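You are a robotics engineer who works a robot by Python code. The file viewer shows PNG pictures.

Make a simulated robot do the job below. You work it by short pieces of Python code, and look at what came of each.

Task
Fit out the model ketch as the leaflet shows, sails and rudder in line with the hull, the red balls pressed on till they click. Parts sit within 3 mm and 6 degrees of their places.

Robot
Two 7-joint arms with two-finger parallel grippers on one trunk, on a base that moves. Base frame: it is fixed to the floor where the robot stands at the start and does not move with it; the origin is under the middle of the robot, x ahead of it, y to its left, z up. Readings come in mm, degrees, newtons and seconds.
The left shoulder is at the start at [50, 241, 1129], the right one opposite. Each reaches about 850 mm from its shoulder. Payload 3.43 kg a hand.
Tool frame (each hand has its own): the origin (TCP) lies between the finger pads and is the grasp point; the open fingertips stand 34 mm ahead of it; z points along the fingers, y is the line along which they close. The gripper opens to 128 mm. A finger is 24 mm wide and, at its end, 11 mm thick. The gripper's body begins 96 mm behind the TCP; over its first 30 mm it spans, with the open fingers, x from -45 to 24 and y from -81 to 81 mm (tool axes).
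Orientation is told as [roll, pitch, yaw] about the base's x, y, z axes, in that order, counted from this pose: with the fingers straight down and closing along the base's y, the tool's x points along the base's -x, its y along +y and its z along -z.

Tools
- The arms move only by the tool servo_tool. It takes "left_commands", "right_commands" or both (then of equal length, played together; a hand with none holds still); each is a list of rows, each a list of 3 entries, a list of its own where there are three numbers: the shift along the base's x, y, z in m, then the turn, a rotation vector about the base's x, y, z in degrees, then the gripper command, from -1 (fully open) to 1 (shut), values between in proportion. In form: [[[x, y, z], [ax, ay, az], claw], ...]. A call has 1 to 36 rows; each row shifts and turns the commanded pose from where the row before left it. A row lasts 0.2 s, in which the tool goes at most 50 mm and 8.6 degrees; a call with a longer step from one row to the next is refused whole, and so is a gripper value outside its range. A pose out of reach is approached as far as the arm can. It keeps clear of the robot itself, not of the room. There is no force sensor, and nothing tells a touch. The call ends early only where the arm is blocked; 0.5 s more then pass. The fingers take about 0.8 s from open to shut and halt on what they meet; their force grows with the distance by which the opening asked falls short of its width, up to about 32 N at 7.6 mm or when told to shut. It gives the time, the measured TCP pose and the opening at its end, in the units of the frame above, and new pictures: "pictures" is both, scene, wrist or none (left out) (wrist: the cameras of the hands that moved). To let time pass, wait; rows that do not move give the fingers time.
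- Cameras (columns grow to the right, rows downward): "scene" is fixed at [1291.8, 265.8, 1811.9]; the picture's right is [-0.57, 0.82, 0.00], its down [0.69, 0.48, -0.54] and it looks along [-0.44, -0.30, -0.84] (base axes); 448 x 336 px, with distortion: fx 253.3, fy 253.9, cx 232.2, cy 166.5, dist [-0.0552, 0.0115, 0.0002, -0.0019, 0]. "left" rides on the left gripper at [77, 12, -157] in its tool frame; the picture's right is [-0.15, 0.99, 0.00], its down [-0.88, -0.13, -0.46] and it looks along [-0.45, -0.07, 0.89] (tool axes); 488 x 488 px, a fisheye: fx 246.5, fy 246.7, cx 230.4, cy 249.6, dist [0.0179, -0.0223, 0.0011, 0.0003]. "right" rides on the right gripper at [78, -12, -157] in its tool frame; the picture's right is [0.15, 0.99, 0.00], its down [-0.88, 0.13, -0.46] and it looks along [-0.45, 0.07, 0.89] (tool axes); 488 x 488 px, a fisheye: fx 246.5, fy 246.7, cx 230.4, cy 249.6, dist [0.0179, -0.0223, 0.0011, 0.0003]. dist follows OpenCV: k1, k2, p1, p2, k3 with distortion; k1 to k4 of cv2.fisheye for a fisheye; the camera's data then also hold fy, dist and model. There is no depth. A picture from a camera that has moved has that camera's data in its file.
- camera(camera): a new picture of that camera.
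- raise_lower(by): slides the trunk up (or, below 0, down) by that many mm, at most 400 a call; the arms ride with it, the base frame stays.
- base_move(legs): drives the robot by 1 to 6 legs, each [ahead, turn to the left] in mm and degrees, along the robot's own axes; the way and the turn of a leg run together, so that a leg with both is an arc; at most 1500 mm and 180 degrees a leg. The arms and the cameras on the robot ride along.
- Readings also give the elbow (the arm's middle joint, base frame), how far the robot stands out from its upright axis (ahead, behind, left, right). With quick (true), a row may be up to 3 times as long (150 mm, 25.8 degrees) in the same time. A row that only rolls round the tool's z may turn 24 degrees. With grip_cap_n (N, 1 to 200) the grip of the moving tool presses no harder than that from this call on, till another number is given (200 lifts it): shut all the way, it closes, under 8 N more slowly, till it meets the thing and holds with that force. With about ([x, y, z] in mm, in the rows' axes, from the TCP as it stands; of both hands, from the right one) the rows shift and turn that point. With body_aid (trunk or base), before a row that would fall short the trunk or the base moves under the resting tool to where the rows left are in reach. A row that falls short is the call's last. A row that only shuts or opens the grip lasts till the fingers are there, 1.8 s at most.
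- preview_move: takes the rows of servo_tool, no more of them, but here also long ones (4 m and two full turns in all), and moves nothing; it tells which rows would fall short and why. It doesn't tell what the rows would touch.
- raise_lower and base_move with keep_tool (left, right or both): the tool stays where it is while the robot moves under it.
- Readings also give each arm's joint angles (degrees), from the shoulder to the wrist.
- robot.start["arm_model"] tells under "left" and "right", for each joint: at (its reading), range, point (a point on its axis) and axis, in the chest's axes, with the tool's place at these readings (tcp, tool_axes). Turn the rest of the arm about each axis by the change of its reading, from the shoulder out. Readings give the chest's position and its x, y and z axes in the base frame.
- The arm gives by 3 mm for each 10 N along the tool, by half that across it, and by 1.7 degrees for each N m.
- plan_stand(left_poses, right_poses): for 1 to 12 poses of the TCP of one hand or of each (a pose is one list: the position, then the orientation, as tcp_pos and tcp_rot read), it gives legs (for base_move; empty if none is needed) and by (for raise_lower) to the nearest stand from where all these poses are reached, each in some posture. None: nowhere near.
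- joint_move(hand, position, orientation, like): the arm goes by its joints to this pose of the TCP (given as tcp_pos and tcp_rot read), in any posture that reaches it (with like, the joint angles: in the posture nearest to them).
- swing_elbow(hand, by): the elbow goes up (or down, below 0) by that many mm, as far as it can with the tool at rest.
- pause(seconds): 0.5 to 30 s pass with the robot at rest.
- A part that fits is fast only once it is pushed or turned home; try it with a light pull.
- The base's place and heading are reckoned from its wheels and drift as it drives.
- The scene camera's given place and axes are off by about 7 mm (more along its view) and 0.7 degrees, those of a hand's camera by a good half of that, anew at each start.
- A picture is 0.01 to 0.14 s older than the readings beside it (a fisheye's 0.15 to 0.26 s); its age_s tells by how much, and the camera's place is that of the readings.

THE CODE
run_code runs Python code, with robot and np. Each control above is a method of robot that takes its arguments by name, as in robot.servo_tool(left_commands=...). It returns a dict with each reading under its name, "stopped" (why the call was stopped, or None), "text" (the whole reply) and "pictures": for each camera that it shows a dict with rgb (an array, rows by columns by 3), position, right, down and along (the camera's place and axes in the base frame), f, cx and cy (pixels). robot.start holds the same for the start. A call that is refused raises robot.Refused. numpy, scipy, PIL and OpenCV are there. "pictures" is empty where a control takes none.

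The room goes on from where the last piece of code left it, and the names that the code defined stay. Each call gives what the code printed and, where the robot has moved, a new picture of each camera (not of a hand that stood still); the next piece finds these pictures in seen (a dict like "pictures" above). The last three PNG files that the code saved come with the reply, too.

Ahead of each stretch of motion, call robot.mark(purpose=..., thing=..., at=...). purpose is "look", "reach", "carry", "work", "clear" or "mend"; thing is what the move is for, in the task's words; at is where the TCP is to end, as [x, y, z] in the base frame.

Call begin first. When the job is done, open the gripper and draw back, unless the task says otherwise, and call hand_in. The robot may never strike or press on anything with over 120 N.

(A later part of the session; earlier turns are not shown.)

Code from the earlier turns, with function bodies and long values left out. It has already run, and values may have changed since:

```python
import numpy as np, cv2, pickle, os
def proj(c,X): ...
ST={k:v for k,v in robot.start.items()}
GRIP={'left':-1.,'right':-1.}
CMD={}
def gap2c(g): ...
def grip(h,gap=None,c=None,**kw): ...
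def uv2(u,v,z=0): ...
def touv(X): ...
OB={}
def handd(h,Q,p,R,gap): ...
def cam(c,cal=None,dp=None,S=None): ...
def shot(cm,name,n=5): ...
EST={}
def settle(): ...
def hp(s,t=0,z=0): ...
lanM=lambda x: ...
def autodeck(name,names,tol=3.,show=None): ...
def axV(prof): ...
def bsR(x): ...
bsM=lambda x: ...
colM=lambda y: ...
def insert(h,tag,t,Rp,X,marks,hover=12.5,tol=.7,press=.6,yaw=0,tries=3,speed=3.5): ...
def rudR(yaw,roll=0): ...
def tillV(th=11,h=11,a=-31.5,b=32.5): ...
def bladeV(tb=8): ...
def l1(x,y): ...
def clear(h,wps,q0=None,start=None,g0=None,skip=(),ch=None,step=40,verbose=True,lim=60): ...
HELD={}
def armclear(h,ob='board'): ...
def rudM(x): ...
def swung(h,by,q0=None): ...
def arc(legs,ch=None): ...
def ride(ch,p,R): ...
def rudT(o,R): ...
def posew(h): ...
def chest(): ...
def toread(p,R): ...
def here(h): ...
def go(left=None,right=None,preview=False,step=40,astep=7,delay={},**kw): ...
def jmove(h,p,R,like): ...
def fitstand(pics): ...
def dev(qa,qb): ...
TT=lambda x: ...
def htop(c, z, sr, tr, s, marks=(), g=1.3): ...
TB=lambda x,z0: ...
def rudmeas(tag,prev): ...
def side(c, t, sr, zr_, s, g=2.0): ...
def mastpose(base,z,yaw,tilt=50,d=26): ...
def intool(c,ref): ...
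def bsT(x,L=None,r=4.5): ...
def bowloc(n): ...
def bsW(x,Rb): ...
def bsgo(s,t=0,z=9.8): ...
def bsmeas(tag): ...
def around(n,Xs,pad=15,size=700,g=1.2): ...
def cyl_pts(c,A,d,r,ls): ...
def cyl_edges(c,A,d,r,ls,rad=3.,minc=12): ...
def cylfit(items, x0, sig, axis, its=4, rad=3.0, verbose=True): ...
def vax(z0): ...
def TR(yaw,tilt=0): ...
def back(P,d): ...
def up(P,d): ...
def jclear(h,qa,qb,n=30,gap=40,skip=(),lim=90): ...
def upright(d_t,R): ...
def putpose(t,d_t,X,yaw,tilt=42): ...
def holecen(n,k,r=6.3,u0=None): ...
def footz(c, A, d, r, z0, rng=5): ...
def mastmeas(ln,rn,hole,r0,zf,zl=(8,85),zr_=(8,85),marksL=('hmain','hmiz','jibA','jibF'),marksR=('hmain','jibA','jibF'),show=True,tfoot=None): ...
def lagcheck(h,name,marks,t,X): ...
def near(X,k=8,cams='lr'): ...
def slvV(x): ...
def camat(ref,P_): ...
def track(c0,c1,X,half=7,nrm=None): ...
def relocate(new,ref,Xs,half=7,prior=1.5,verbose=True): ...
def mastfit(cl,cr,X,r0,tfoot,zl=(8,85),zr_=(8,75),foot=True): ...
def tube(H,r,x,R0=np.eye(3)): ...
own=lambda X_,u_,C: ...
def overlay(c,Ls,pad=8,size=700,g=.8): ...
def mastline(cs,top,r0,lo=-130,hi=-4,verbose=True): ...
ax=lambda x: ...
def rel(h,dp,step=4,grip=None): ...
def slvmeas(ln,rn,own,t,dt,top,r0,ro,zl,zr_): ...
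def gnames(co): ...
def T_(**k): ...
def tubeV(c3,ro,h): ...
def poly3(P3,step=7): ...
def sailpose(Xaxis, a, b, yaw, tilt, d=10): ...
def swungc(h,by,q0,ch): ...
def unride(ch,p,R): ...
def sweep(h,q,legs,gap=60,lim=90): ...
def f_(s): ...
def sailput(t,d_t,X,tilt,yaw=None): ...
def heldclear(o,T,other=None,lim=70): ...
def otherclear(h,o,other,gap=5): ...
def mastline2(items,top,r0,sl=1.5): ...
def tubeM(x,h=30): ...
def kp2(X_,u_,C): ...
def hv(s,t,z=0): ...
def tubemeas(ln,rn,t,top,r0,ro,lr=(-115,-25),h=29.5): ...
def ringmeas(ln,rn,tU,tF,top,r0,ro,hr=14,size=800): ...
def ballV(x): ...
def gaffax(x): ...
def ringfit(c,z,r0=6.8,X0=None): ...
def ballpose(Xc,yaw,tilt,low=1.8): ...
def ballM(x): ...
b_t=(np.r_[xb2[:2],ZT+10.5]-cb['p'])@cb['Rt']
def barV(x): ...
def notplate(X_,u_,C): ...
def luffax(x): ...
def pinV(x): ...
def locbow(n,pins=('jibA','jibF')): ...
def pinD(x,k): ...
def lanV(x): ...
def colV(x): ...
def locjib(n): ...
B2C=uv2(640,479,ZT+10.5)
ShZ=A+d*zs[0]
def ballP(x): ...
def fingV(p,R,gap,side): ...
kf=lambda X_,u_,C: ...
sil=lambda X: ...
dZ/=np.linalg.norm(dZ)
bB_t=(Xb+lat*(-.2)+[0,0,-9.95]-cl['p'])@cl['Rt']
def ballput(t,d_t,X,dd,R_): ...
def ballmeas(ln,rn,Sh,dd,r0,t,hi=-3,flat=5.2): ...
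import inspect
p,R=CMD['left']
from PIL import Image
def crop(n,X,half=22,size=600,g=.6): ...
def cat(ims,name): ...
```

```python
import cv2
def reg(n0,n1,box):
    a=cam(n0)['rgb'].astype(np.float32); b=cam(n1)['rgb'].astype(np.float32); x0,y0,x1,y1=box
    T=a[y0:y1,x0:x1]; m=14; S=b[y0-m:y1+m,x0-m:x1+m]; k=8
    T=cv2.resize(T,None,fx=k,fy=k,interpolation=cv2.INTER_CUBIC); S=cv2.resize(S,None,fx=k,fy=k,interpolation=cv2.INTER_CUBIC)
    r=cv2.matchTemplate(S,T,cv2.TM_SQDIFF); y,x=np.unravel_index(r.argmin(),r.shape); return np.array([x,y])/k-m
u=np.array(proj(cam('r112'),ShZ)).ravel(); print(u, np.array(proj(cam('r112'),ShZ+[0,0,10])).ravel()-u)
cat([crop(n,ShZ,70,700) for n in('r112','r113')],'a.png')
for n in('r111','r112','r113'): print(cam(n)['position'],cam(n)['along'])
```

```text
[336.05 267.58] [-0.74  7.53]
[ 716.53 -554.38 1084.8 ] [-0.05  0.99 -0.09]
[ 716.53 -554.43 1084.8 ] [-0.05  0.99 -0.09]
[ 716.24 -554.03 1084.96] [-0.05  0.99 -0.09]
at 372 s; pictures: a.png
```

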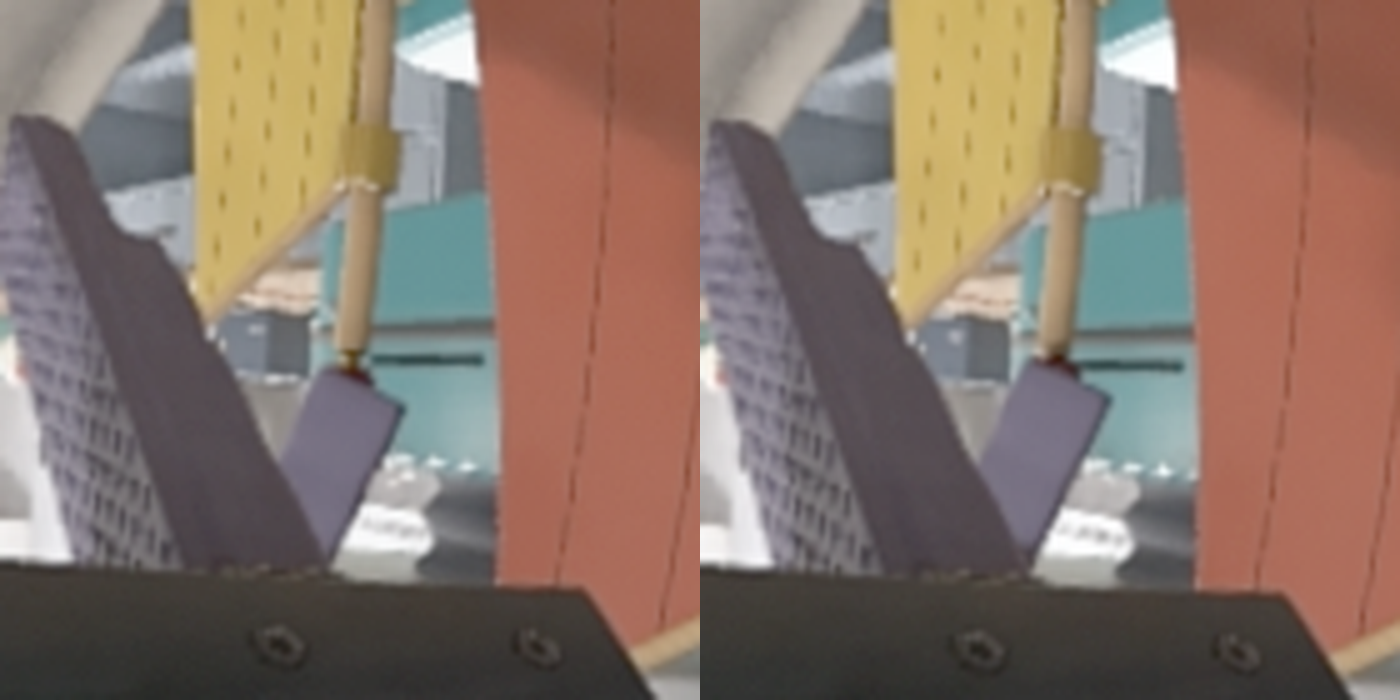

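```python
for a,b in(('r111','r112'),('r112','r113')):
    print(a,b,'finger',reg(a,b,(332,276,350,296)) if a=='r111' else reg(a,b,(332,272,350,292)),'ring',reg(a,b,(330,219,348,241)))
def cropf(n,x0,y0,w=30,size=520,g=.6):
    im=cam(n)['rgb'][y0:y0+w,x0:x0+w].astype(float); im=(255*(im/255)**g).clip(0,255).astype(np.uint8)
    return Image.fromarray(im[::-1,::-1]).resize((size,size),Image.LANCZOS)
cat([cropf(n,321,254) for n in('r111','r112','r113')],'a.png')
for n in('r111','r112','r113'):
    im=cam(n)['rgb'].astype(int); print(n); 
    for y in range(263,279): print(y,' '.join('%3d,%3d,%3d'%tuple(im[y,x]) for x in range(332,341)))
```

```text
r111 r112 finger [-0.5  -3.75] ring [-0.12 -0.12]
r112 r113 finger [ 0.   -0.38] ring [ 0.25 -0.12]
r111
263  70, 73, 64 100, 90, 71 136,113, 85 135,107, 75 126, 97, 66 114, 88, 59  99, 77, 52  77, 61, 43  62, 55, 44
264  88, 82, 71 119,103, 82 138,113, 83 131,102, 71 123, 95, 64 111, 86, 58  96, 74, 50  75, 59, 41  66, 57, 47
265 108,102, 90 137,119, 97 137,111, 81 129,101, 69 120, 94, 63 108, 84, 57  92, 72, 48  72, 59, 42  71, 67, 57
266 113,114,103 139,126,105 134,110, 82 129,101, 71 119, 93, 64 105, 82, 55  87, 69, 47  68, 59, 44  74, 78, 70
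267 105,117,110 126,122,106 124,107, 82 123, 99, 70 111, 87, 59  98, 77, 52  82, 67, 46  67, 64, 51  75, 86, 81
268  92,116,112 105,111, 98 109, 98, 75  99, 79, 50  87, 65, 36  81, 63, 39  72, 63, 46  72, 75, 65  71, 86, 82
269  85,115,112 100,113,100 119,112, 86 105, 87, 54  84, 64, 33  69, 57, 33  80, 81, 67  76, 87, 81  44, 62, 60
270  83,116,113 100,116,101 123,118, 88 108, 90, 53  77, 59, 26  61, 54, 32  78, 87, 77  72, 93, 90  41, 65, 65
271  83,117,113 100,115, 99 123,117, 84 106, 88, 49  72, 56, 22  56, 53, 32  73, 89, 80  70,100, 98  55, 89, 90
272  85,118,112 103,117, 98 124,117, 83 101, 83, 43  66, 51, 19  52, 52, 33  70, 91, 84  71,107,107  67,108,110
273  90,118,111 111,121,101 131,121, 86  98, 80, 41  56, 42, 12  49, 51, 35  71, 94, 89  70,107,108  67,110,113
274  95,114,108 127,130,111 157,144,112 123,103, 69  59, 45, 19  51, 52, 39  78,100, 97  73,109,111  69,110,112
275  67, 73, 70  80, 75, 63  95, 78, 57  77, 56, 33  46, 29, 11  53, 49, 40  81, 94, 92  75,100,101  68,100,102
276  45, 42, 45  43, 32, 30  45, 28, 21  39, 18,  8  32, 13,  5  41, 28, 24  56, 53, 52  50, 56, 57  50, 66, 67
277  51, 44, 54  48, 37, 44  45, 31, 35  39, 22, 23  34, 17, 16  30, 12, 12  30, 16, 16  28, 18, 19  38, 39, 41
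278  64, 57, 71  63, 54, 67  59, 50, 60  53, 42, 49  48, 34, 40  36, 21, 26  30, 13, 17  26, 11, 14  34, 28, 30
r112
263  92, 88, 74 144,125,100 138,110, 79 128, 99, 66 119, 91, 61 106, 80, 53  90, 69, 46  66, 52, 35  56, 52, 43
264 103, 92, 76 147,124, 97 138,108, 76 125, 95, 63 116, 89, 59 103, 79, 52  86, 66, 43  65, 51, 36  62, 56, 48
265 117,107, 91 150,128,101 137,107, 75 125, 96, 65 115, 88, 59 100, 76, 51  80, 62, 41  64, 55, 42  70, 70, 64
266 120,119,104 146,130,106 131,105, 75 120, 93, 63 111, 86, 59  95, 74, 51  72, 58, 41  63, 60, 50  76, 85, 81
267 111,123,112 130,123,103 115, 95, 69 102, 79, 52  96, 75, 50  81, 64, 44  59, 51, 37  58, 64, 56  75, 93, 91
268  96,117,110  99,103, 86  85, 73, 49  60, 42, 16  46, 29,  6  42, 31, 15  38, 38, 28  55, 67, 63  67, 88, 88
269  99,119,113 108,114, 99 122,112, 87  86, 69, 42  48, 33, 11  46, 40, 26  63, 70, 63  71, 88, 87  43, 64, 65
270  85, 93, 90  92, 90, 77 104, 90, 68  81, 63, 38  47, 32, 12  49, 43, 30  77, 84, 78  79, 96, 95  48, 68, 69
271  65, 60, 62  63, 52, 47  62, 45, 32  55, 36, 19  37, 19,  6  41, 30, 21  59, 58, 55  58, 68, 67  60, 79, 80
272  53, 43, 52  50, 38, 41  40, 24, 23  34, 16, 11  28,  9,  4  28, 11,  8  32, 21, 20  37, 37, 38  66, 81, 82
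273  63, 55, 68  59, 49, 60  51, 39, 47  44, 29, 35  33, 17, 21  27, 11, 14  26, 10, 13  29, 22, 25  53, 62, 65
274  65, 58, 74  64, 56, 71  62, 52, 66  59, 49, 60  50, 39, 49  42, 30, 38  35, 22, 29  26, 18, 23  36, 40, 44
275  67, 60, 77  67, 59, 76  65, 58, 73  64, 57, 71  61, 54, 67  57, 49, 61  51, 43, 53  45, 38, 46  47, 49, 55
276  69, 62, 79  67, 60, 77  66, 60, 76  65, 59, 75  65, 59, 73  64, 58, 72  60, 53, 66  58, 52, 63  53, 51, 61
277  70, 63, 80  69, 62, 79  68, 61, 78  66, 60, 77  65, 59, 75  65, 59, 74  65, 58, 74  64, 58, 73  59, 54, 68
278  70, 63, 81  70, 63, 81  69, 63, 80  68, 62, 79  67, 61, 78  66, 60, 77  66, 59, 76  66, 60, 77  65, 58, 74
r113
263  75, 81, 74 105, 97, 81 135,114, 89 129,102, 72 122, 94, 65 110, 85, 59  96, 74, 51  74, 58, 39  59, 52, 40
264  89, 85, 77 110, 97, 79 129,107, 82 123, 98, 70 115, 90, 63 102, 79, 55  86, 67, 45  67, 53, 37  63, 55, 44
265 110,106, 97 123,110, 93 125,104, 81 108, 85, 60  94, 72, 49  79, 59, 39  65, 49, 32  57, 47, 33  68, 66, 57
266 125,125,117 141,130,115 130,110, 90  97, 76, 55  70, 52, 34  56, 40, 24  49, 37, 23  49, 45, 35  71, 77, 72
267 126,129,124 149,138,127 137,117,103  92, 72, 57  56, 38, 26  43, 29, 18  40, 30, 21  46, 46, 40  72, 86, 83
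268  78, 77, 77  82, 69, 65  94, 75, 68  67, 47, 39  38, 20, 13  24,  8,  2  24, 13,  8  45, 44, 40  76, 88, 87
269  58, 54, 60  52, 39, 43  55, 38, 40  38, 21, 21  27, 10,  9  25,  9,  7  26, 12, 10  31, 23, 22  40, 40, 40
270  62, 56, 68  59, 49, 60  54, 42, 50  46, 34, 40  40, 27, 31  40, 25, 28  34, 19, 20  27, 13, 14  23, 14, 14
271  67, 61, 77  68, 60, 75  66, 58, 72  62, 54, 65  57, 47, 57  54, 43, 51  46, 33, 39  37, 24, 28  25, 16, 18
272  70, 63, 81  69, 63, 80  69, 62, 78  69, 62, 76  67, 60, 73  64, 56, 69  58, 49, 61  53, 42, 52  41, 33, 39
273  72, 65, 84  70, 63, 81  70, 63, 81  70, 63, 80  69, 62, 79  69, 62, 77  68, 61, 76  65, 58, 72  58, 52, 64
274  74, 67, 85  72, 65, 83  71, 64, 82  71, 64, 82  70, 63, 80  69, 62, 79  69, 61, 78  69, 62, 78  67, 60, 76
275  75, 68, 86  73, 67, 85  73, 66, 85  72, 65, 84  71, 64, 82  71, 64, 81  70, 64, 81  69, 63, 79  68, 61, 78
276  75, 68, 86  74, 67, 86  74, 68, 86  73, 66, 84  72, 66, 84  72, 65, 82  71, 65, 82  69, 63, 81  68, 62, 80
277  74, 68, 86  74, 67, 86  74, 67, 85  73, 67, 85  72, 65, 84  74, 67, 85  73, 66, 84  72, 66, 83  71, 64, 82
278  75, 68, 87  75, 69, 87  74, 68, 86  74, 67, 86  73, 66, 85  73, 66, 85  73, 67, 85  73, 66, 85  72, 64, 83
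at 372 s; pictures: a.png
```

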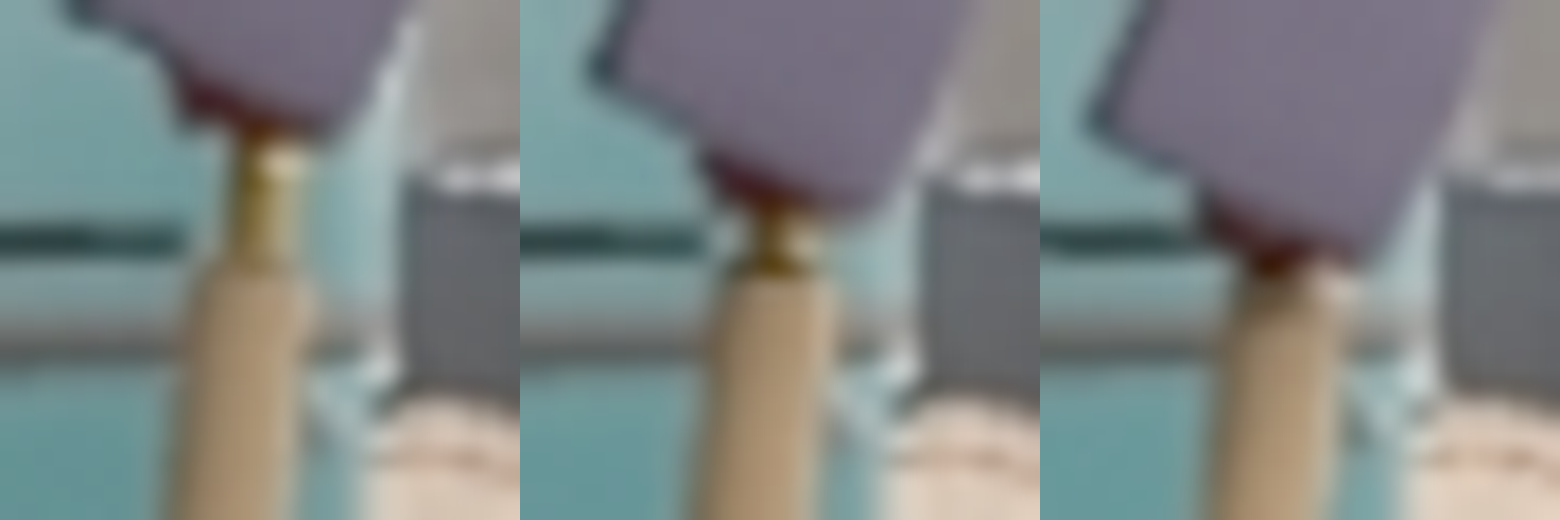

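```python
p,R=CMD['left']; EST['left']=CMD['left']
go(left=[(p-dZ*3.5,R,1,1.2)])
settle(); shot('left','l114',3); shot('right','r114',3)
cat([cropf(n,321,254) for n in('r112','r113','r114')],'a.png')
print('finger',reg('r113','r114',(340,271,352,284)),'ring',reg('r113','r114',(330,219,348,241)))
print('finger 112-113',reg('r112','r113',(340,274,352,287)))
for n in('r114',):
    im=cam(n)['rgb'].astype(int); print(n); 
    for y in range(263,275): print(y,' '.join('%3d,%3d,%3d'%tuple(im[y,x]) for x in range(332,341)))
```

```text
left 4 rows at [ 562.  -254.2 1098.5] err [-0.  -0.6  5.4] [-0.3  0.1 -0. ] gap 17.0 q [112.  -3. -95.  92. 127. -71. -53.] el [ 633.  205. 1348.]
finger [ 0.12 -0.38] ring [ 0.12 -0.25]
finger 112-113 [ 1.12 -2.5 ]
r114
263  65, 75, 70  81, 79, 67 119,103, 83 111, 89, 64  88, 68, 44  77, 58, 37  65, 47, 29  55, 40, 25  55, 46, 34
264  82, 81, 74  98, 88, 74 119,101, 80 102, 82, 59  70, 51, 31  55, 39, 21  50, 36, 20  50, 37, 23  56, 47, 36
265  94, 88, 83 109, 97, 86 114, 96, 80  93, 75, 57  58, 43, 27  44, 31, 17  44, 31, 18  46, 35, 24  59, 54, 45
266  83, 77, 79  94, 83, 80  92, 77, 69  77, 63, 52  49, 37, 27  37, 26, 17  36, 26, 16  40, 34, 25  63, 65, 58
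267  65, 60, 70  61, 53, 60  56, 46, 49  54, 45, 45  42, 33, 31  31, 22, 19  26, 19, 14  38, 37, 32  66, 76, 73
268  66, 62, 76  64, 57, 71  62, 55, 66  60, 53, 63  52, 45, 52  38, 31, 36  26, 20, 23  38, 39, 40  66, 76, 76
269  67, 62, 78  67, 61, 77  66, 60, 75  66, 59, 73  63, 57, 69  58, 51, 63  48, 42, 51  39, 36, 43  40, 42, 47
270  70, 64, 81  69, 63, 79  67, 61, 78  68, 62, 78  67, 61, 77  65, 58, 74  63, 56, 69  57, 50, 62  50, 45, 54
271  72, 65, 83  70, 63, 80  69, 62, 80  69, 62, 80  68, 61, 78  67, 59, 76  67, 61, 77  66, 58, 73  64, 56, 70
272  72, 65, 82  70, 63, 81  70, 64, 81  70, 63, 80  69, 62, 79  68, 60, 78  68, 61, 78  68, 61, 77  67, 60, 75
273  72, 65, 82  71, 64, 82  70, 63, 81  71, 64, 82  70, 63, 80  69, 61, 79  69, 62, 80  68, 61, 79  67, 61, 78
274  71, 64, 82  71, 64, 82  70, 63, 81  71, 64, 82  71, 64, 82  72, 64, 82  70, 63, 81  70, 63, 81  69, 62, 80
at 374 s; pictures: scene, a.png
```

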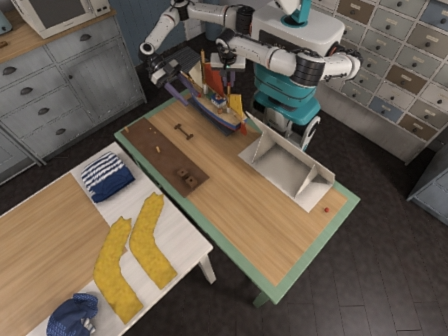

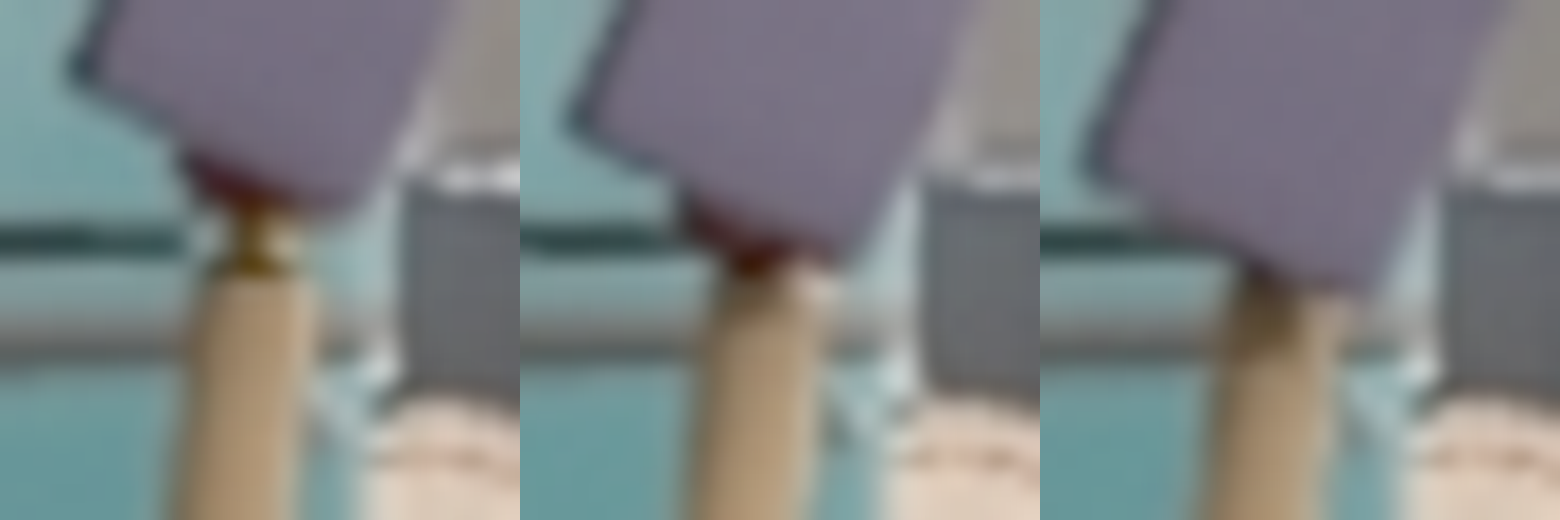

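```python
def cropl(n,x0=208,y0=200,w=50,size=400,g=.6):
    im=cam(n)['rgb'][y0:y0+w,x0:x0+w].astype(float); im=(255*(im/255)**g).clip(0,255).astype(np.uint8)
    return Image.fromarray(im).resize((size,size),Image.LANCZOS)
cat([cropl(n) for n in('l111','l112','l113','l114')],'a.png')
def redc(n,box=(215,210,252,248)):
    x0,y0,x1,y1=box; im=cam(n)['rgb'][y0:y1,x0:x1].astype(float); m=(im[...,0]>1.7*im[...,1])&(im[...,0]>1.5*im[...,2])
    yy,xx=np.nonzero(m); return (xx.mean()+x0).round(2),(yy.mean()+y0).round(2),len(xx),yy.min()+y0,yy.max()+y0
for n in('l110','l111','l112','l113','l114'): print(n,redc(n))
cl=cam('l113'); X=cl['p']+cl['Rt']@b_t; print(proj(cl,X),proj(cl,X+dZ*3.5))
```

```text
l110 (np.float64(232.79), np.float64(228.57), 413, np.int64(217), np.int64(241))
l111 (np.float64(232.8), np.float64(228.87), 404, np.int64(218), np.int64(241))
l112 (np.float64(232.74), np.float64(229.04), 399, np.int64(218), np.int64(241))
l113 (np.float64(232.75), np.float64(229.15), 395, np.int64(218), np.int64(240))
l114 (np.float64(232.84), np.float64(231.54), 410, np.int64(220), np.int64(244))
[232.81 228.94] [233.06 231.7 ]
at 374 s; pictures: a.png
```

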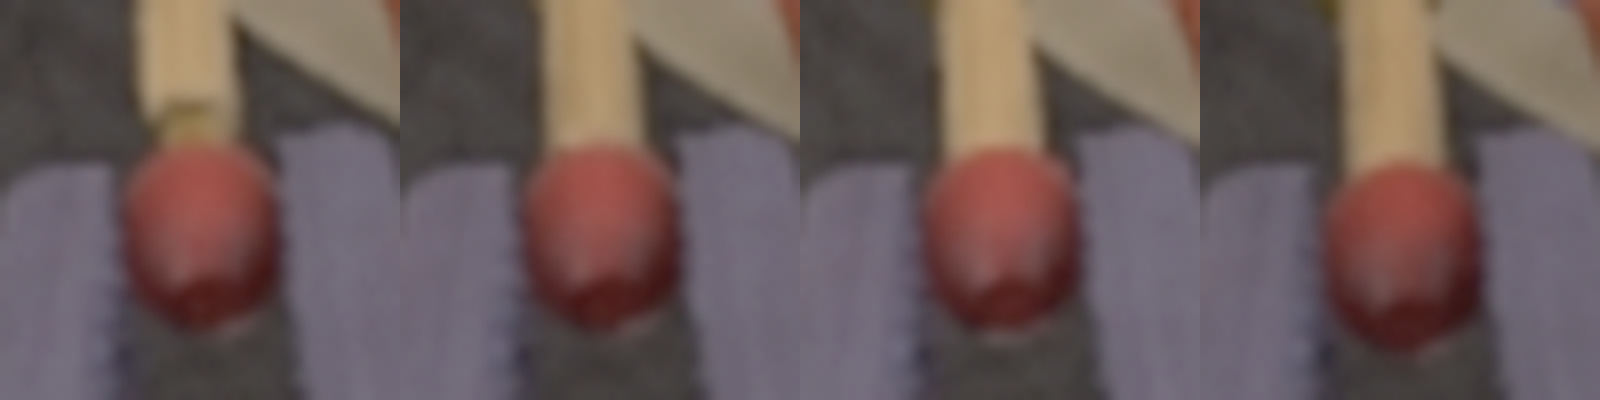

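```python
p,R=CMD['left']; EST['left']=CMD['left']
go(left=[(p+dZ*8,R,1,2)])
settle(); shot('left','l115',3); shot('right','r115',3)
cat([cropf(n,321,254) for n in('r113','r114','r115')],'a.png')
print('ring',reg('r114','r115',(330,219,348,241)), redc('l115'))
cat([cropf(n,300,200,90,700) for n in('r114','r115')],'b.png')
```

```text
left 5 rows at [ 562.9 -253.5 1101.3] err [ 0.7 -0.1  0.2] [-0.1 -0.1 -0. ] gap 16.7 q [114.  -3. -95.  92. 129. -71. -54.] el [ 630.  205. 1353.]
ring [-0.25  0.  ] (np.float64(232.88), np.float64(231.5), 409, np.int64(220), np.int64(244))
at 375 s; pictures: scene, a.png, b.png
```

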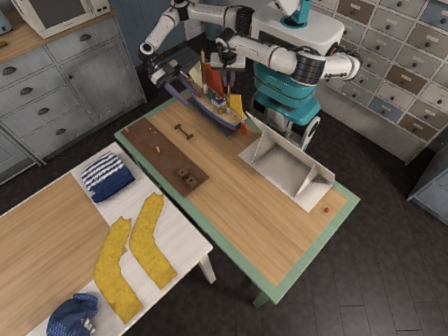

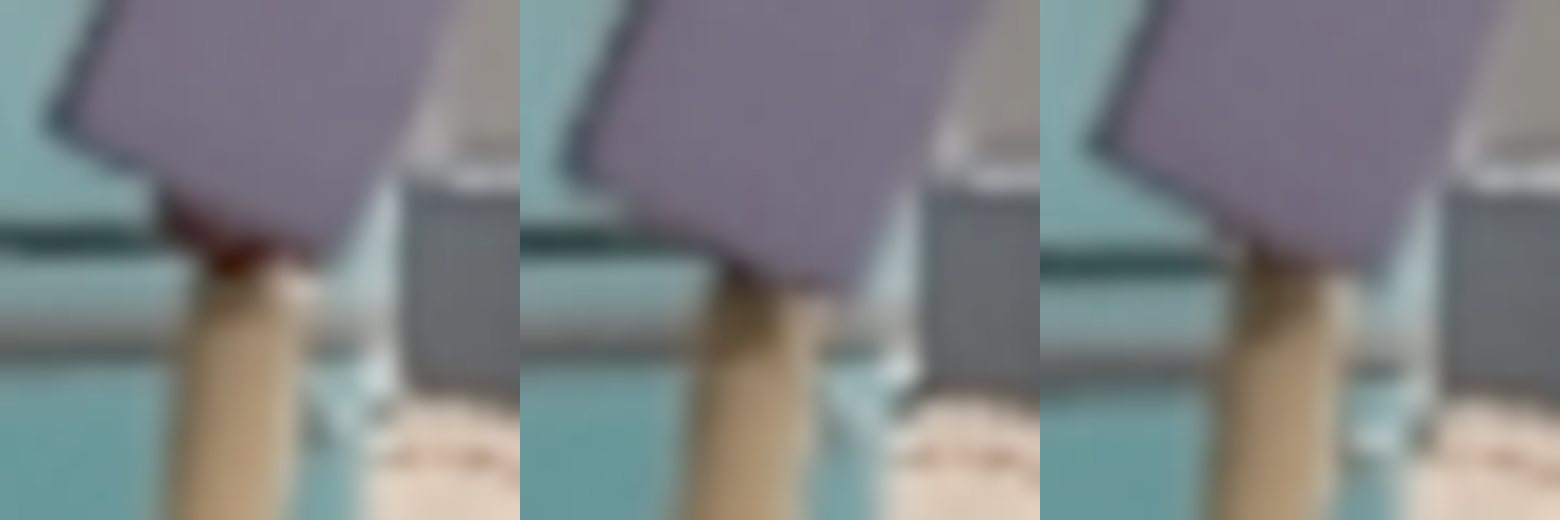

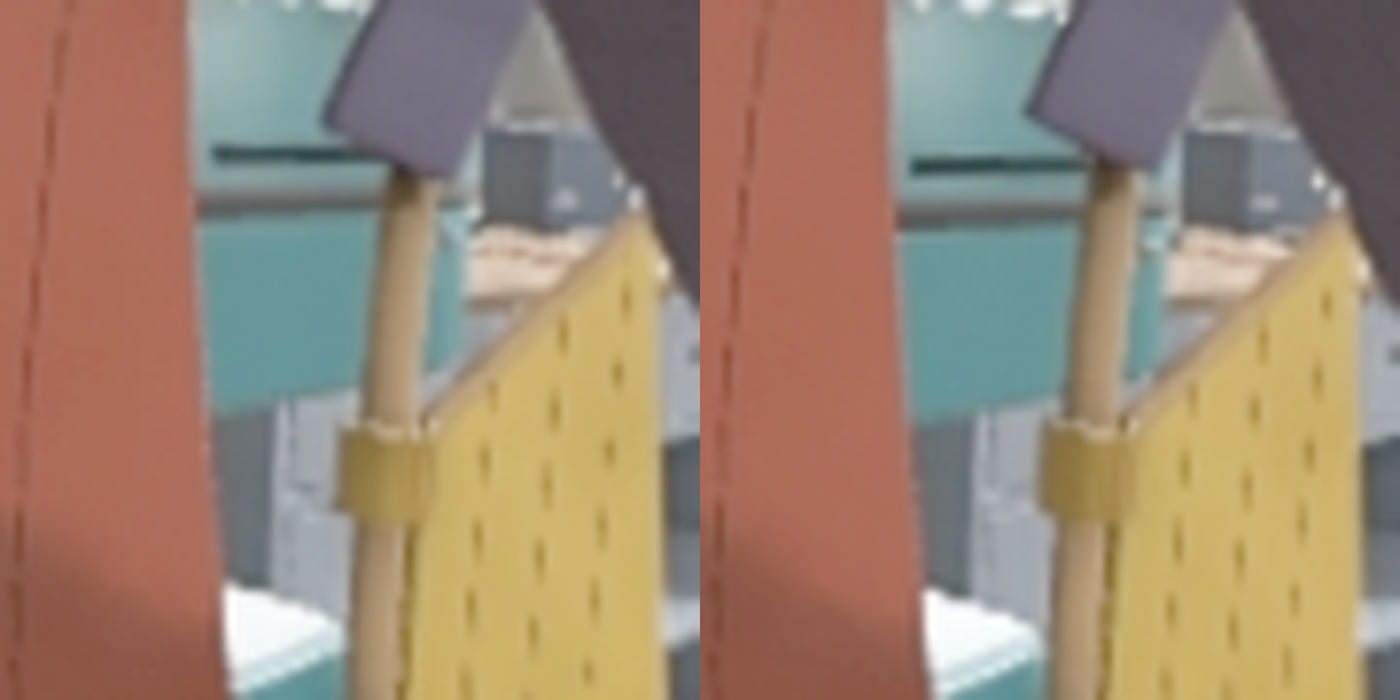

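```python
for n in('r111','r115'):
    im=cam(n)['rgb'].astype(int); print(n); 
    for y in range(264,273): print(y,' '.join('%3d,%3d,%3d'%tuple(im[y,x]) for x in range(331,342)))
print(ST.get('chest_pos'), [k for k in ST.keys()])
cat([cropf(n,326,258,20,600,.45) for n in('r111','r115')],'a.png')
# the mast's foot / mark in the left camera
cat([cropl(n,195,130,80,700) for n in('l114','l115')],'b.png')
```

```text
r111
264  77, 79, 73  88, 82, 71 119,103, 82 138,113, 83 131,102, 71 123, 95, 64 111, 86, 58  96, 74, 50  75, 59, 41  66, 57, 47  61, 60, 55
265  95, 97, 91 108,102, 90 137,119, 97 137,111, 81 129,101, 69 120, 94, 63 108, 84, 57  92, 72, 48  72, 59, 42  71, 67, 57  74, 78, 74
266  97,109,105 113,114,103 139,126,105 134,110, 82 129,101, 71 119, 93, 64 105, 82, 55  87, 69, 47  68, 59, 44  74, 78, 70  79, 93, 91
267  95,119,118 105,117,110 126,122,106 124,107, 82 123, 99, 70 111, 87, 59  98, 77, 52  82, 67, 46  67, 64, 51  75, 86, 81  78,100,100
268  89,123,123  92,116,112 105,111, 98 109, 98, 75  99, 79, 50  87, 65, 36  81, 63, 39  72, 63, 46  72, 75, 65  71, 86, 82  69, 91, 91
269  86,124,126  85,115,112 100,113,100 119,112, 86 105, 87, 54  84, 64, 33  69, 57, 33  80, 81, 67  76, 87, 81  44, 62, 60  27, 46, 46
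270  86,125,126  83,116,113 100,116,101 123,118, 88 108, 90, 53  77, 59, 26  61, 54, 32  78, 87, 77  72, 93, 90  41, 65, 65  28, 50, 50
271  87,126,127  83,117,113 100,115, 99 123,117, 84 106, 88, 49  72, 56, 22  56, 53, 32  73, 89, 80  70,100, 98  55, 89, 90  53, 84, 85
272  87,126,126  85,118,112 103,117, 98 124,117, 83 101, 83, 43  66, 51, 19  52, 52, 33  70, 91, 84  71,107,107  67,108,110  67,107,110
r115
264 104,109,106 109,107, 98 123,112, 94 120,100, 76 105, 82, 58  91, 70, 49  71, 53, 34  58, 44, 27  55, 47, 34  70, 71, 63  80, 89, 86
265 107,122,119 116,121,112 132,124,108 113, 95, 74  86, 67, 47  69, 52, 34  53, 39, 23  45, 35, 21  49, 46, 35  69, 78, 73  82,103,101
266  98,118,117 109,117,111 131,124,110 105, 90, 72  70, 54, 36  54, 40, 25  43, 31, 18  42, 34, 22  46, 45, 37  67, 80, 75  79,104,102
267  77, 92, 95  87, 92, 90 110,102, 94  93, 79, 67  61, 46, 35  49, 36, 25  39, 28, 18  37, 29, 19  44, 42, 35  61, 71, 67  65, 84, 83
268  62, 70, 78  61, 60, 66  68, 59, 60  63, 51, 49  48, 36, 32  39, 28, 24  32, 21, 16  31, 23, 16  42, 39, 34  40, 44, 41  31, 44, 43
269  63, 63, 76  61, 56, 69  62, 54, 64  63, 53, 60  55, 45, 51  49, 39, 43  41, 31, 32  33, 25, 24  52, 48, 46  52, 54, 54  45, 55, 55
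270  66, 62, 78  67, 60, 76  66, 59, 74  65, 57, 71  63, 55, 67  61, 52, 63  55, 47, 55  45, 37, 43  48, 42, 47  47, 46, 50  63, 72, 75
271  68, 63, 80  69, 62, 80  68, 61, 78  68, 60, 77  66, 59, 75  66, 58, 74  65, 57, 71  59, 50, 62  54, 46, 57  48, 44, 52  56, 61, 67
272  70, 64, 82  70, 63, 81  68, 61, 79  67, 60, 78  67, 59, 77  67, 59, 77  68, 60, 77  66, 58, 74  64, 56, 70  57, 51, 63  50, 48, 60
None ['stopped', 'text', 'time_s', 'left_tcp_pos', 'left_tcp_rot', 'left_finger_gap', 'left_joint angles', 'left_elbow', 'right_tcp_pos', 'right_tcp_rot', 'right_finger_gap', 'right_joint angles', 'right_elbow', 'trunk travel left (down, up)', 'robot x, y, heading', 'stands out', 'chest position', 'chest axes', 'pictures', 'arm_model', "left joints allow a turn about the tool's z of", "right joints allow a turn about the tool's z of"]
at 375 s; pictures: a.png, b.png
```

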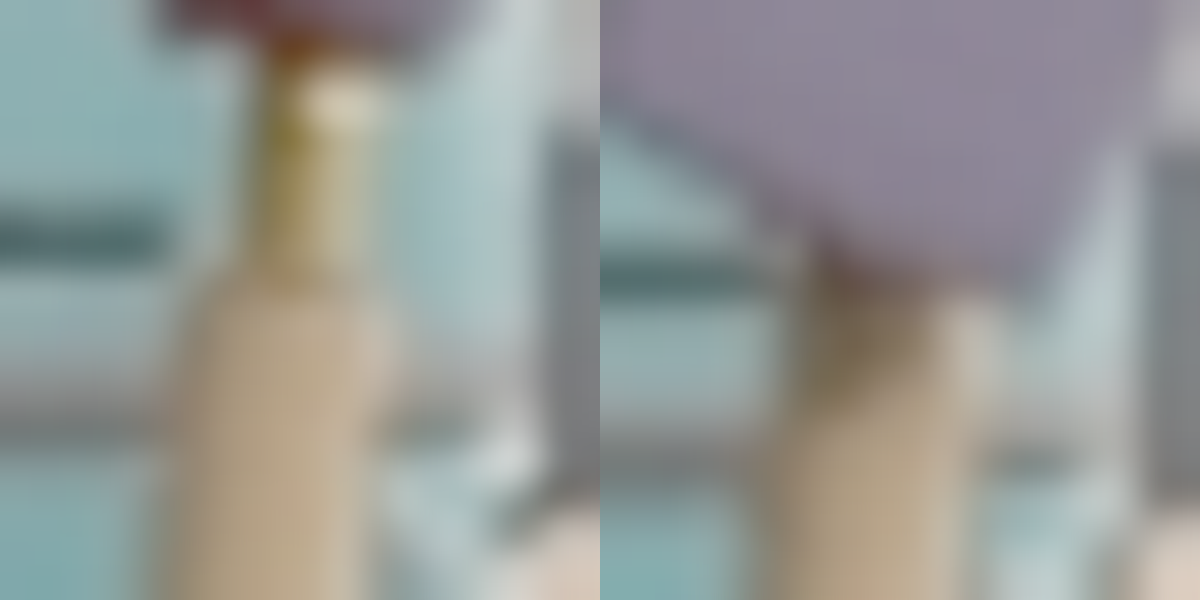

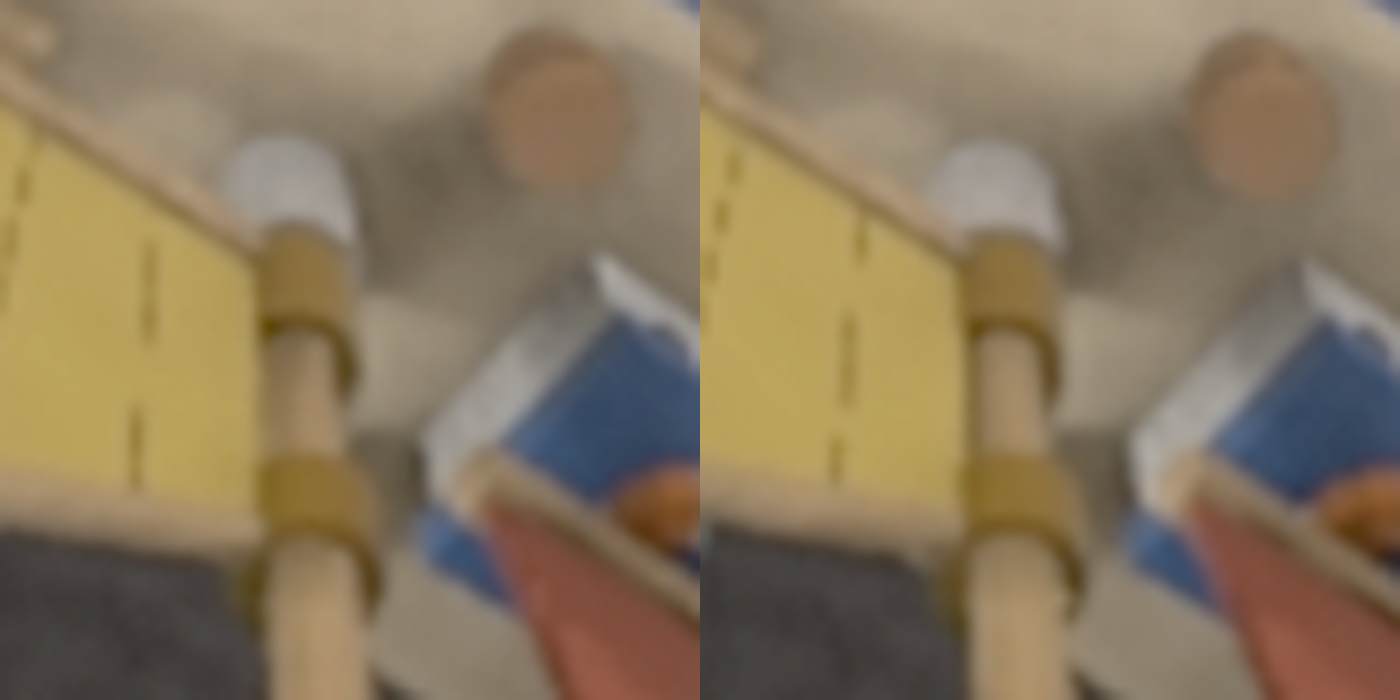

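```python
p,R=CMD['left']; EST['left']=CMD['left']
go(left=[(p+dZ*4,R,1,2)])
settle(); shot('left','l116',3); shot('right','r116',3)
cat([cropf(n,321,254,30,520,.5) for n in('r112','r115','r116')],'a.png')
print('ring',reg('r114','r116',(330,219,348,241)), redc('l116'))
```

```text
left 3 rows at [ 563.2 -254.3 1104.9] err [ 1.  -0.9 -0.2] [-0.  -0.2 -0. ] gap 16.7 q [114.  -3. -95.  91. 129. -71. -54.] el [ 629.  204. 1354.]
ring [-0.12  0.  ] (np.float64(232.94), np.float64(231.4), 403, np.int64(220), np.int64(244))
at 377 s; pictures: scene, left, a.png
```

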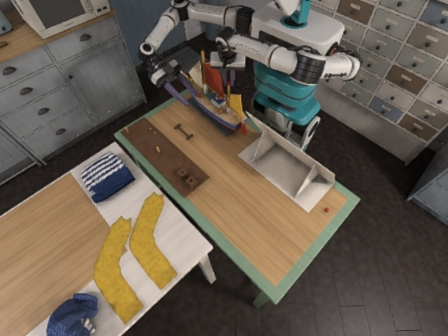

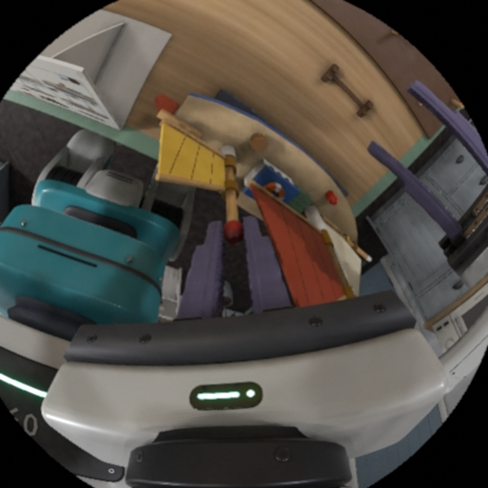

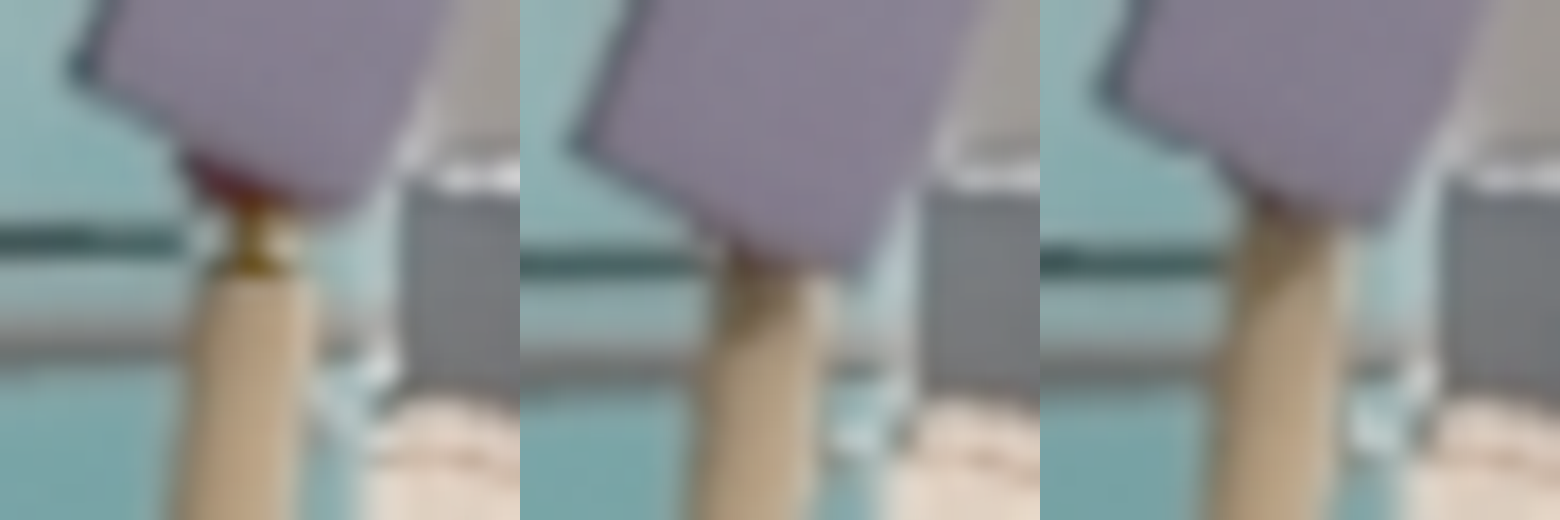

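```python
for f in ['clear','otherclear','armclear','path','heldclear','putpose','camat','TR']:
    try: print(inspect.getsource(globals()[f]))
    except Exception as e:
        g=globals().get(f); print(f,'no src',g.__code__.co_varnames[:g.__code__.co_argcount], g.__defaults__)
print(list(OB.keys())); print(touv(CMD['left'][0]), B2C, touv(B2C)); print(ST['trunk travel left (down, up)'])
```

```text
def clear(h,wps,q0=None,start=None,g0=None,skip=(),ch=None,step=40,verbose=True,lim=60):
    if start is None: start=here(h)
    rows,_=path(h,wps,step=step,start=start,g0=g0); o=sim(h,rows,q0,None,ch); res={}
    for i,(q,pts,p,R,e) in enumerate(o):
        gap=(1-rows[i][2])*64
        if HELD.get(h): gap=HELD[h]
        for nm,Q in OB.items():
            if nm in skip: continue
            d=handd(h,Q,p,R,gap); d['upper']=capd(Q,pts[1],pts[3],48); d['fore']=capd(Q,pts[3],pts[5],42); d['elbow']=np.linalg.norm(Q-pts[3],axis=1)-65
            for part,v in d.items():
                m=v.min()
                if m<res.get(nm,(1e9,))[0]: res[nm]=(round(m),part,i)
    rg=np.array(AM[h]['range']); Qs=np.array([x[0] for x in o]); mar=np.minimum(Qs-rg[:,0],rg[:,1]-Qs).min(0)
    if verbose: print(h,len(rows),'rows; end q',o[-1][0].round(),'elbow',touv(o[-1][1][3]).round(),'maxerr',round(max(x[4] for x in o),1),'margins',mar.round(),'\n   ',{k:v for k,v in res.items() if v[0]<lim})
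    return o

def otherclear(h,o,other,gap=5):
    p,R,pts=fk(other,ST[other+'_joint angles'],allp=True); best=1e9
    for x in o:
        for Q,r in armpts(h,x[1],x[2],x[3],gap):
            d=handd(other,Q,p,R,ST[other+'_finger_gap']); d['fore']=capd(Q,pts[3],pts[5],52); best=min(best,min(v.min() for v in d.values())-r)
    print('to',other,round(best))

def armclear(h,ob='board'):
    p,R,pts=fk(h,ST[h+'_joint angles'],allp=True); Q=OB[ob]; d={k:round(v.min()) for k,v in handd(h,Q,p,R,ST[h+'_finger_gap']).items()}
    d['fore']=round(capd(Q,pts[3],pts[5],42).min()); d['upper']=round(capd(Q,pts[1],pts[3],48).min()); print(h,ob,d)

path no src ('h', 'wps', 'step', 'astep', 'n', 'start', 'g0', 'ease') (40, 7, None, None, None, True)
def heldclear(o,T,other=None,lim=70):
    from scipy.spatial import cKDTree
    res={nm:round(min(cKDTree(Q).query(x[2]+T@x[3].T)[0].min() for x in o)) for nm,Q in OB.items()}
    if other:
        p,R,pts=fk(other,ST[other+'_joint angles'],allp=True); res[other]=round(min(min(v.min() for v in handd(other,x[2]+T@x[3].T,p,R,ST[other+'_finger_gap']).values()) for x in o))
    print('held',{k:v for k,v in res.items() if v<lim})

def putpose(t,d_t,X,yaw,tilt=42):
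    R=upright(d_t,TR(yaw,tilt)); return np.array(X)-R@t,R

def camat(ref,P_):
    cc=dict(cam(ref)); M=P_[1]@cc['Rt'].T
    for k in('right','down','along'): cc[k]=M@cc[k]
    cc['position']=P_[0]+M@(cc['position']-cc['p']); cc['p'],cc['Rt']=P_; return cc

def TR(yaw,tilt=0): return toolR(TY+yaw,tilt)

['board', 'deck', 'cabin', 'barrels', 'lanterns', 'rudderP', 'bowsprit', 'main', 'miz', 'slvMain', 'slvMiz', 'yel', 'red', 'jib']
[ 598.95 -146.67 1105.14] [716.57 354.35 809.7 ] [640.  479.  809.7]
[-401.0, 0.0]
at 377 s; pictures: none, as the robot has not moved
```

```python
p,R=CMD['left']; HELD['left']=None
st=(p-dZ*7,R)
for yaw,tilt in((-70,40),(-65,42),(-75,38),(-80,36)):
    G=ballpose(B2C,yaw,tilt,2.6); print(yaw,tilt,touv(G[0]).round())
    W=[(st[0]+dZ*45,R,gap2c(40),25),(uv2(750,100,1180),TR(-115,28),gap2c(40),45),(uv2(750,450,1160),TR(-90,32),gap2c(40),45),(uv2(690,530,1010),TR(yaw-3,tilt-2),gap2c(40),45),(G[0]-G[1][:,2]*25+[0,0,25],G[1],gap2c(40),35),(G[0],G[1],gap2c(40),15)]
    o=clear('left',W,start=st,g0=gap2c(40),lim=70); otherclear('left',o,'right',40)
```

```text
-70 40 [635. 492. 836.]
left 29 rows; end q [  79.   82. -120.   70.  151.  -62. -119.] elbow [ 372.  527. 1209.] maxerr 0.0 margins [53. 20. 26. 51. 13.  8. 53.] 
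    {'board': (42, 'fing', 18), 'miz': (21, 'fing', 0), 'yel': (42, 'fing', 0), 'red': (29, 'fing', 0)}
to right 103
-65 42 [634. 492. 835.]
left 29 rows; end q [  79.   84. -122.   71.  156.  -59. -119.] elbow [ 362.  528. 1210.] maxerr 0.0 margins [53. 20. 24. 51.  8.  8. 53.] 
    {'board': (42, 'fing', 18), 'miz': (21, 'fing', 0), 'yel': (42, 'fing', 0), 'red': (29, 'fing', 0)}
to right 103
-75 38 [637. 491. 836.]
left 29 rows; end q [  79.   80. -119.   69.  147.  -65. -119.] elbow [ 382.  526. 1208.] maxerr 0.0 margins [53. 20. 27. 51. 17.  8. 53.] 
    {'board': (41, 'fing', 18), 'miz': (21, 'fing', 0), 'yel': (42, 'fing', 0), 'red': (29, 'fing', 0)}
to right 103
-80 36 [638. 490. 836.]
left 29 rows; end q [  80.   79. -119.   68.  143.  -67. -120.] elbow [ 391.  525. 1208.] maxerr 0.0 margins [53. 20. 27. 51. 21.  7. 52.] 
    {'board': (41, 'fing', 18), 'miz': (21, 'fing', 0), 'yel': (42, 'fing', 0), 'red': (29, 'fing', 0)}
to right 103
at 377 s; pictures: none, as the robot has not moved
```

```python
p,R=CMD['left']; EST['left']=CMD['left']
robot.mark(purpose='work',thing='red ball and mizzen mast pressed back home',at=(p-dZ*9).round().tolist())
go(left=[(p-dZ*9,R,1,2.5)])
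p=CMD['left'][0]
robot.mark(purpose='clear',thing='red ball on the mizzen mast',at=(p+dZ*47).round().tolist())
grip('left',gap=40); HELD['left']=None
go(left=[(p+dZ*47,R,gap2c(40),20)])
settle(); shot('left','l117',2); shot('right','r117',3)
cat([cropf(n,316,252,40,600,.5) for n in('r111','r117')],'a.png')
print('ring',reg('r114','r117',(330,219,348,241)))
```

```text
left 5 rows at [ 564.9 -253.8 1100. ] err [ 2.8 -0.2  3.9] [-0.1 -0.3 -0.1] gap 16.7 q [114.  -3. -95.  92. 128. -71. -54.] el [ 634.  204. 1351.]
left gap 40.1 [562.3, -254.0, 1097.9] None
left 4 rows at [ 562.  -253.7 1143.8] err [-0.7 -1.2  0.7] [-0.  -0.2 -0.1] gap 40.1 q [117.  -3. -92.  89. 132. -76. -54.] el [ 623.  204. 1367.]
ring [-0.25  0.12]
at 381 s; pictures: scene, left, a.png
```

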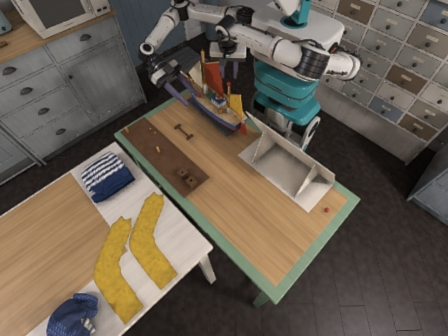

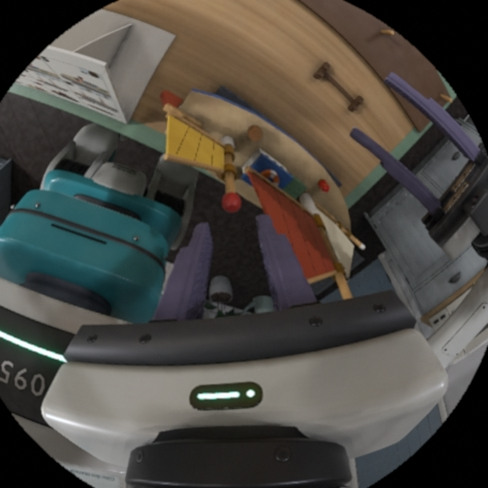

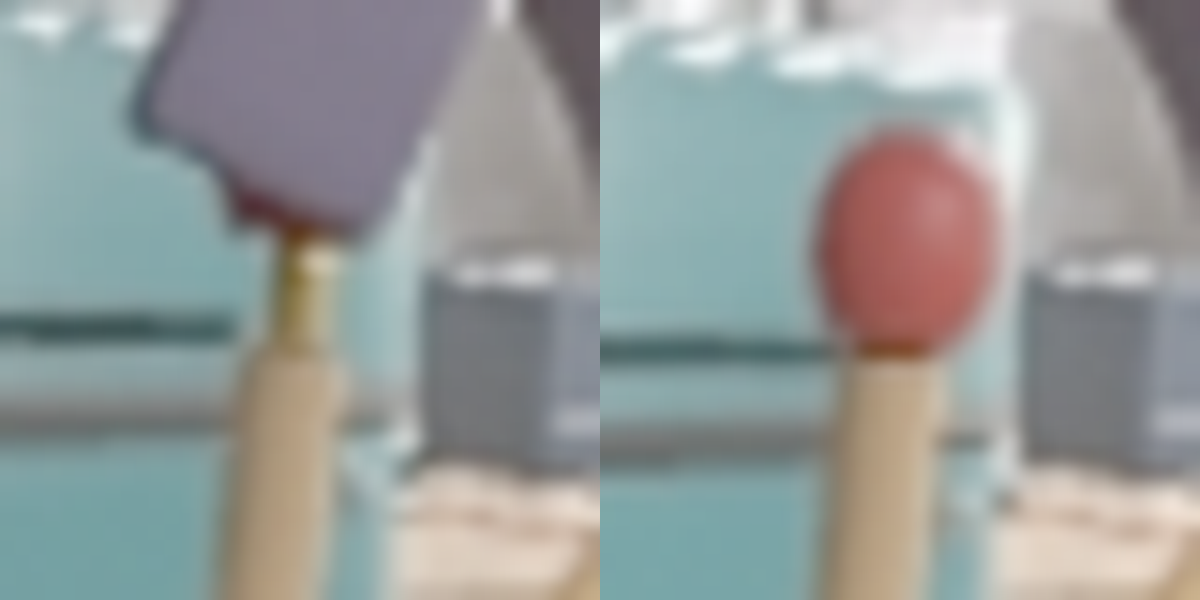

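```python
G2=ballpose(B2C,-73,39,2.6)
PRE=(G2[0]-G2[1][:,2]*30+[0,0,22],G2[1])
W=[(uv2(750,100,1180),TR(-115,28),gap2c(40),45),(uv2(750,450,1160),TR(-90,32),gap2c(40),45),(uv2(690,530,1010),TR(-76,37),gap2c(40),45),(PRE[0],PRE[1],gap2c(40),35)]
o=clear('left',W,lim=70); otherclear('left',o,'right',40)
ok=go(left=W,preview=True)
```

```text
left 24 rows; end q [  86.   85. -119.   70.  144.  -70. -115.] elbow [ 357.  529. 1217.] maxerr 0.0 margins [53. 24. 28. 50. 20.  8. 57.] 
    {'board': (41, 'fing', 16), 'miz': (47, 'fing', 0), 'yel': (54, 'fing', 0), 'red': (60, 'fing', 0)}
to right 112
24 rows: every row is in reach
at 381 s; pictures: scene
```

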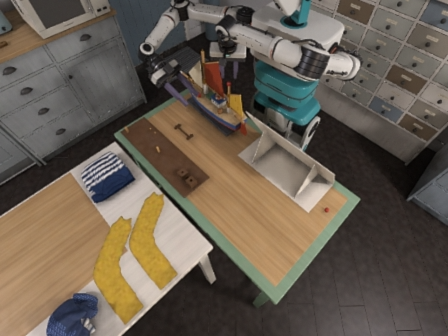

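```python
ShM=hp(-8,0,243); print(ShM,touv(ShM))
dM=hv(-np.radians(2),0,1); dM/=np.linalg.norm(dM)
Rg=G2[1]; t_=Rg.T@(B2C-[0,0,10.5]-G2[0]); d_=Rg.T@np.array([0,0,1.])
for ORM in [(uv2(750,-400,1143),TR(90,58)),(uv2(740,-380,1143),TR(100,58)),(uv2(735,-350,1143),TR(110,58)),(uv2(730,-330,1143),TR(120,58))]:
    o=clear('right',[(ORM[0],ORM[1],GRIP['right'],30)],lim=90)
    c=camat('r117',ORM); print('   cam',touv(c['position']).round(),'px',proj(c,ShM),'dist',np.linalg.norm(c['position']-ShM).round())
    for yaw in(-100,):
        PM=ballput(t_,d_,ShM,dM,TR(yaw,39)); pr,Rr=ORM
        Qs=np.array([PM[0]+PM[1]@[x,y,z] for x in(-12,12) for y in(-25,25) for z in(-90,-40,0,34)]+[PM[0]+PM[1]@[x,y,z] for x in(-45,24,90) for y in(-81,0,81) for z in(-96,-160)])
        print('   hands',round(min(v.min() for v in handd('right',Qs,pr,Rr,60).values())))
```

```text
[ 516.14 -427.8  1146.2 ] [ 585.46 -326.58 1146.2 ]
right 8 rows; end q [ 98.  85. -92.  77. 148. -96. -87.] elbow [ 454. -564. 1236.] maxerr 0.0 margins [72. 62. 45. 52. 14. 19. 83.] 
    {}
   cam [ 762. -583. 1163.] px [361.71 271.29] dist 312.0
   hands 106
right 7 rows; end q [  97.   80.  -92.   75.  148. -101.  -91.] elbow [ 476. -557. 1238.] maxerr 0.0 margins [73. 67. 45. 53. 14. 14. 81.] 
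    {}
   cam [ 784. -558. 1163.] px [344.52 269.62] dist 305.0
   hands 87
right 6 rows; end q [  97.   75.  -92.   75.  149. -105.  -94.] elbow [ 504. -547. 1242.] maxerr 0.0 margins [73. 72. 45. 53. 14. 10. 78.] 
    {}
   cam [ 809. -518. 1163.] px [339.73 268.71] dist 295.0
   hands 75
right 6 rows; end q [  97.   69.  -93.   74.  149. -110.  -98.] elbow [ 532. -533. 1244.] maxerr 0.0 margins [73. 75. 45. 54. 14.  5. 74.] 
    {}
   cam [ 832. -483. 1163.] px [332.21 267.94] dist 292.0
   hands 69
at 381 s; pictures: none, as the robot has not moved
```

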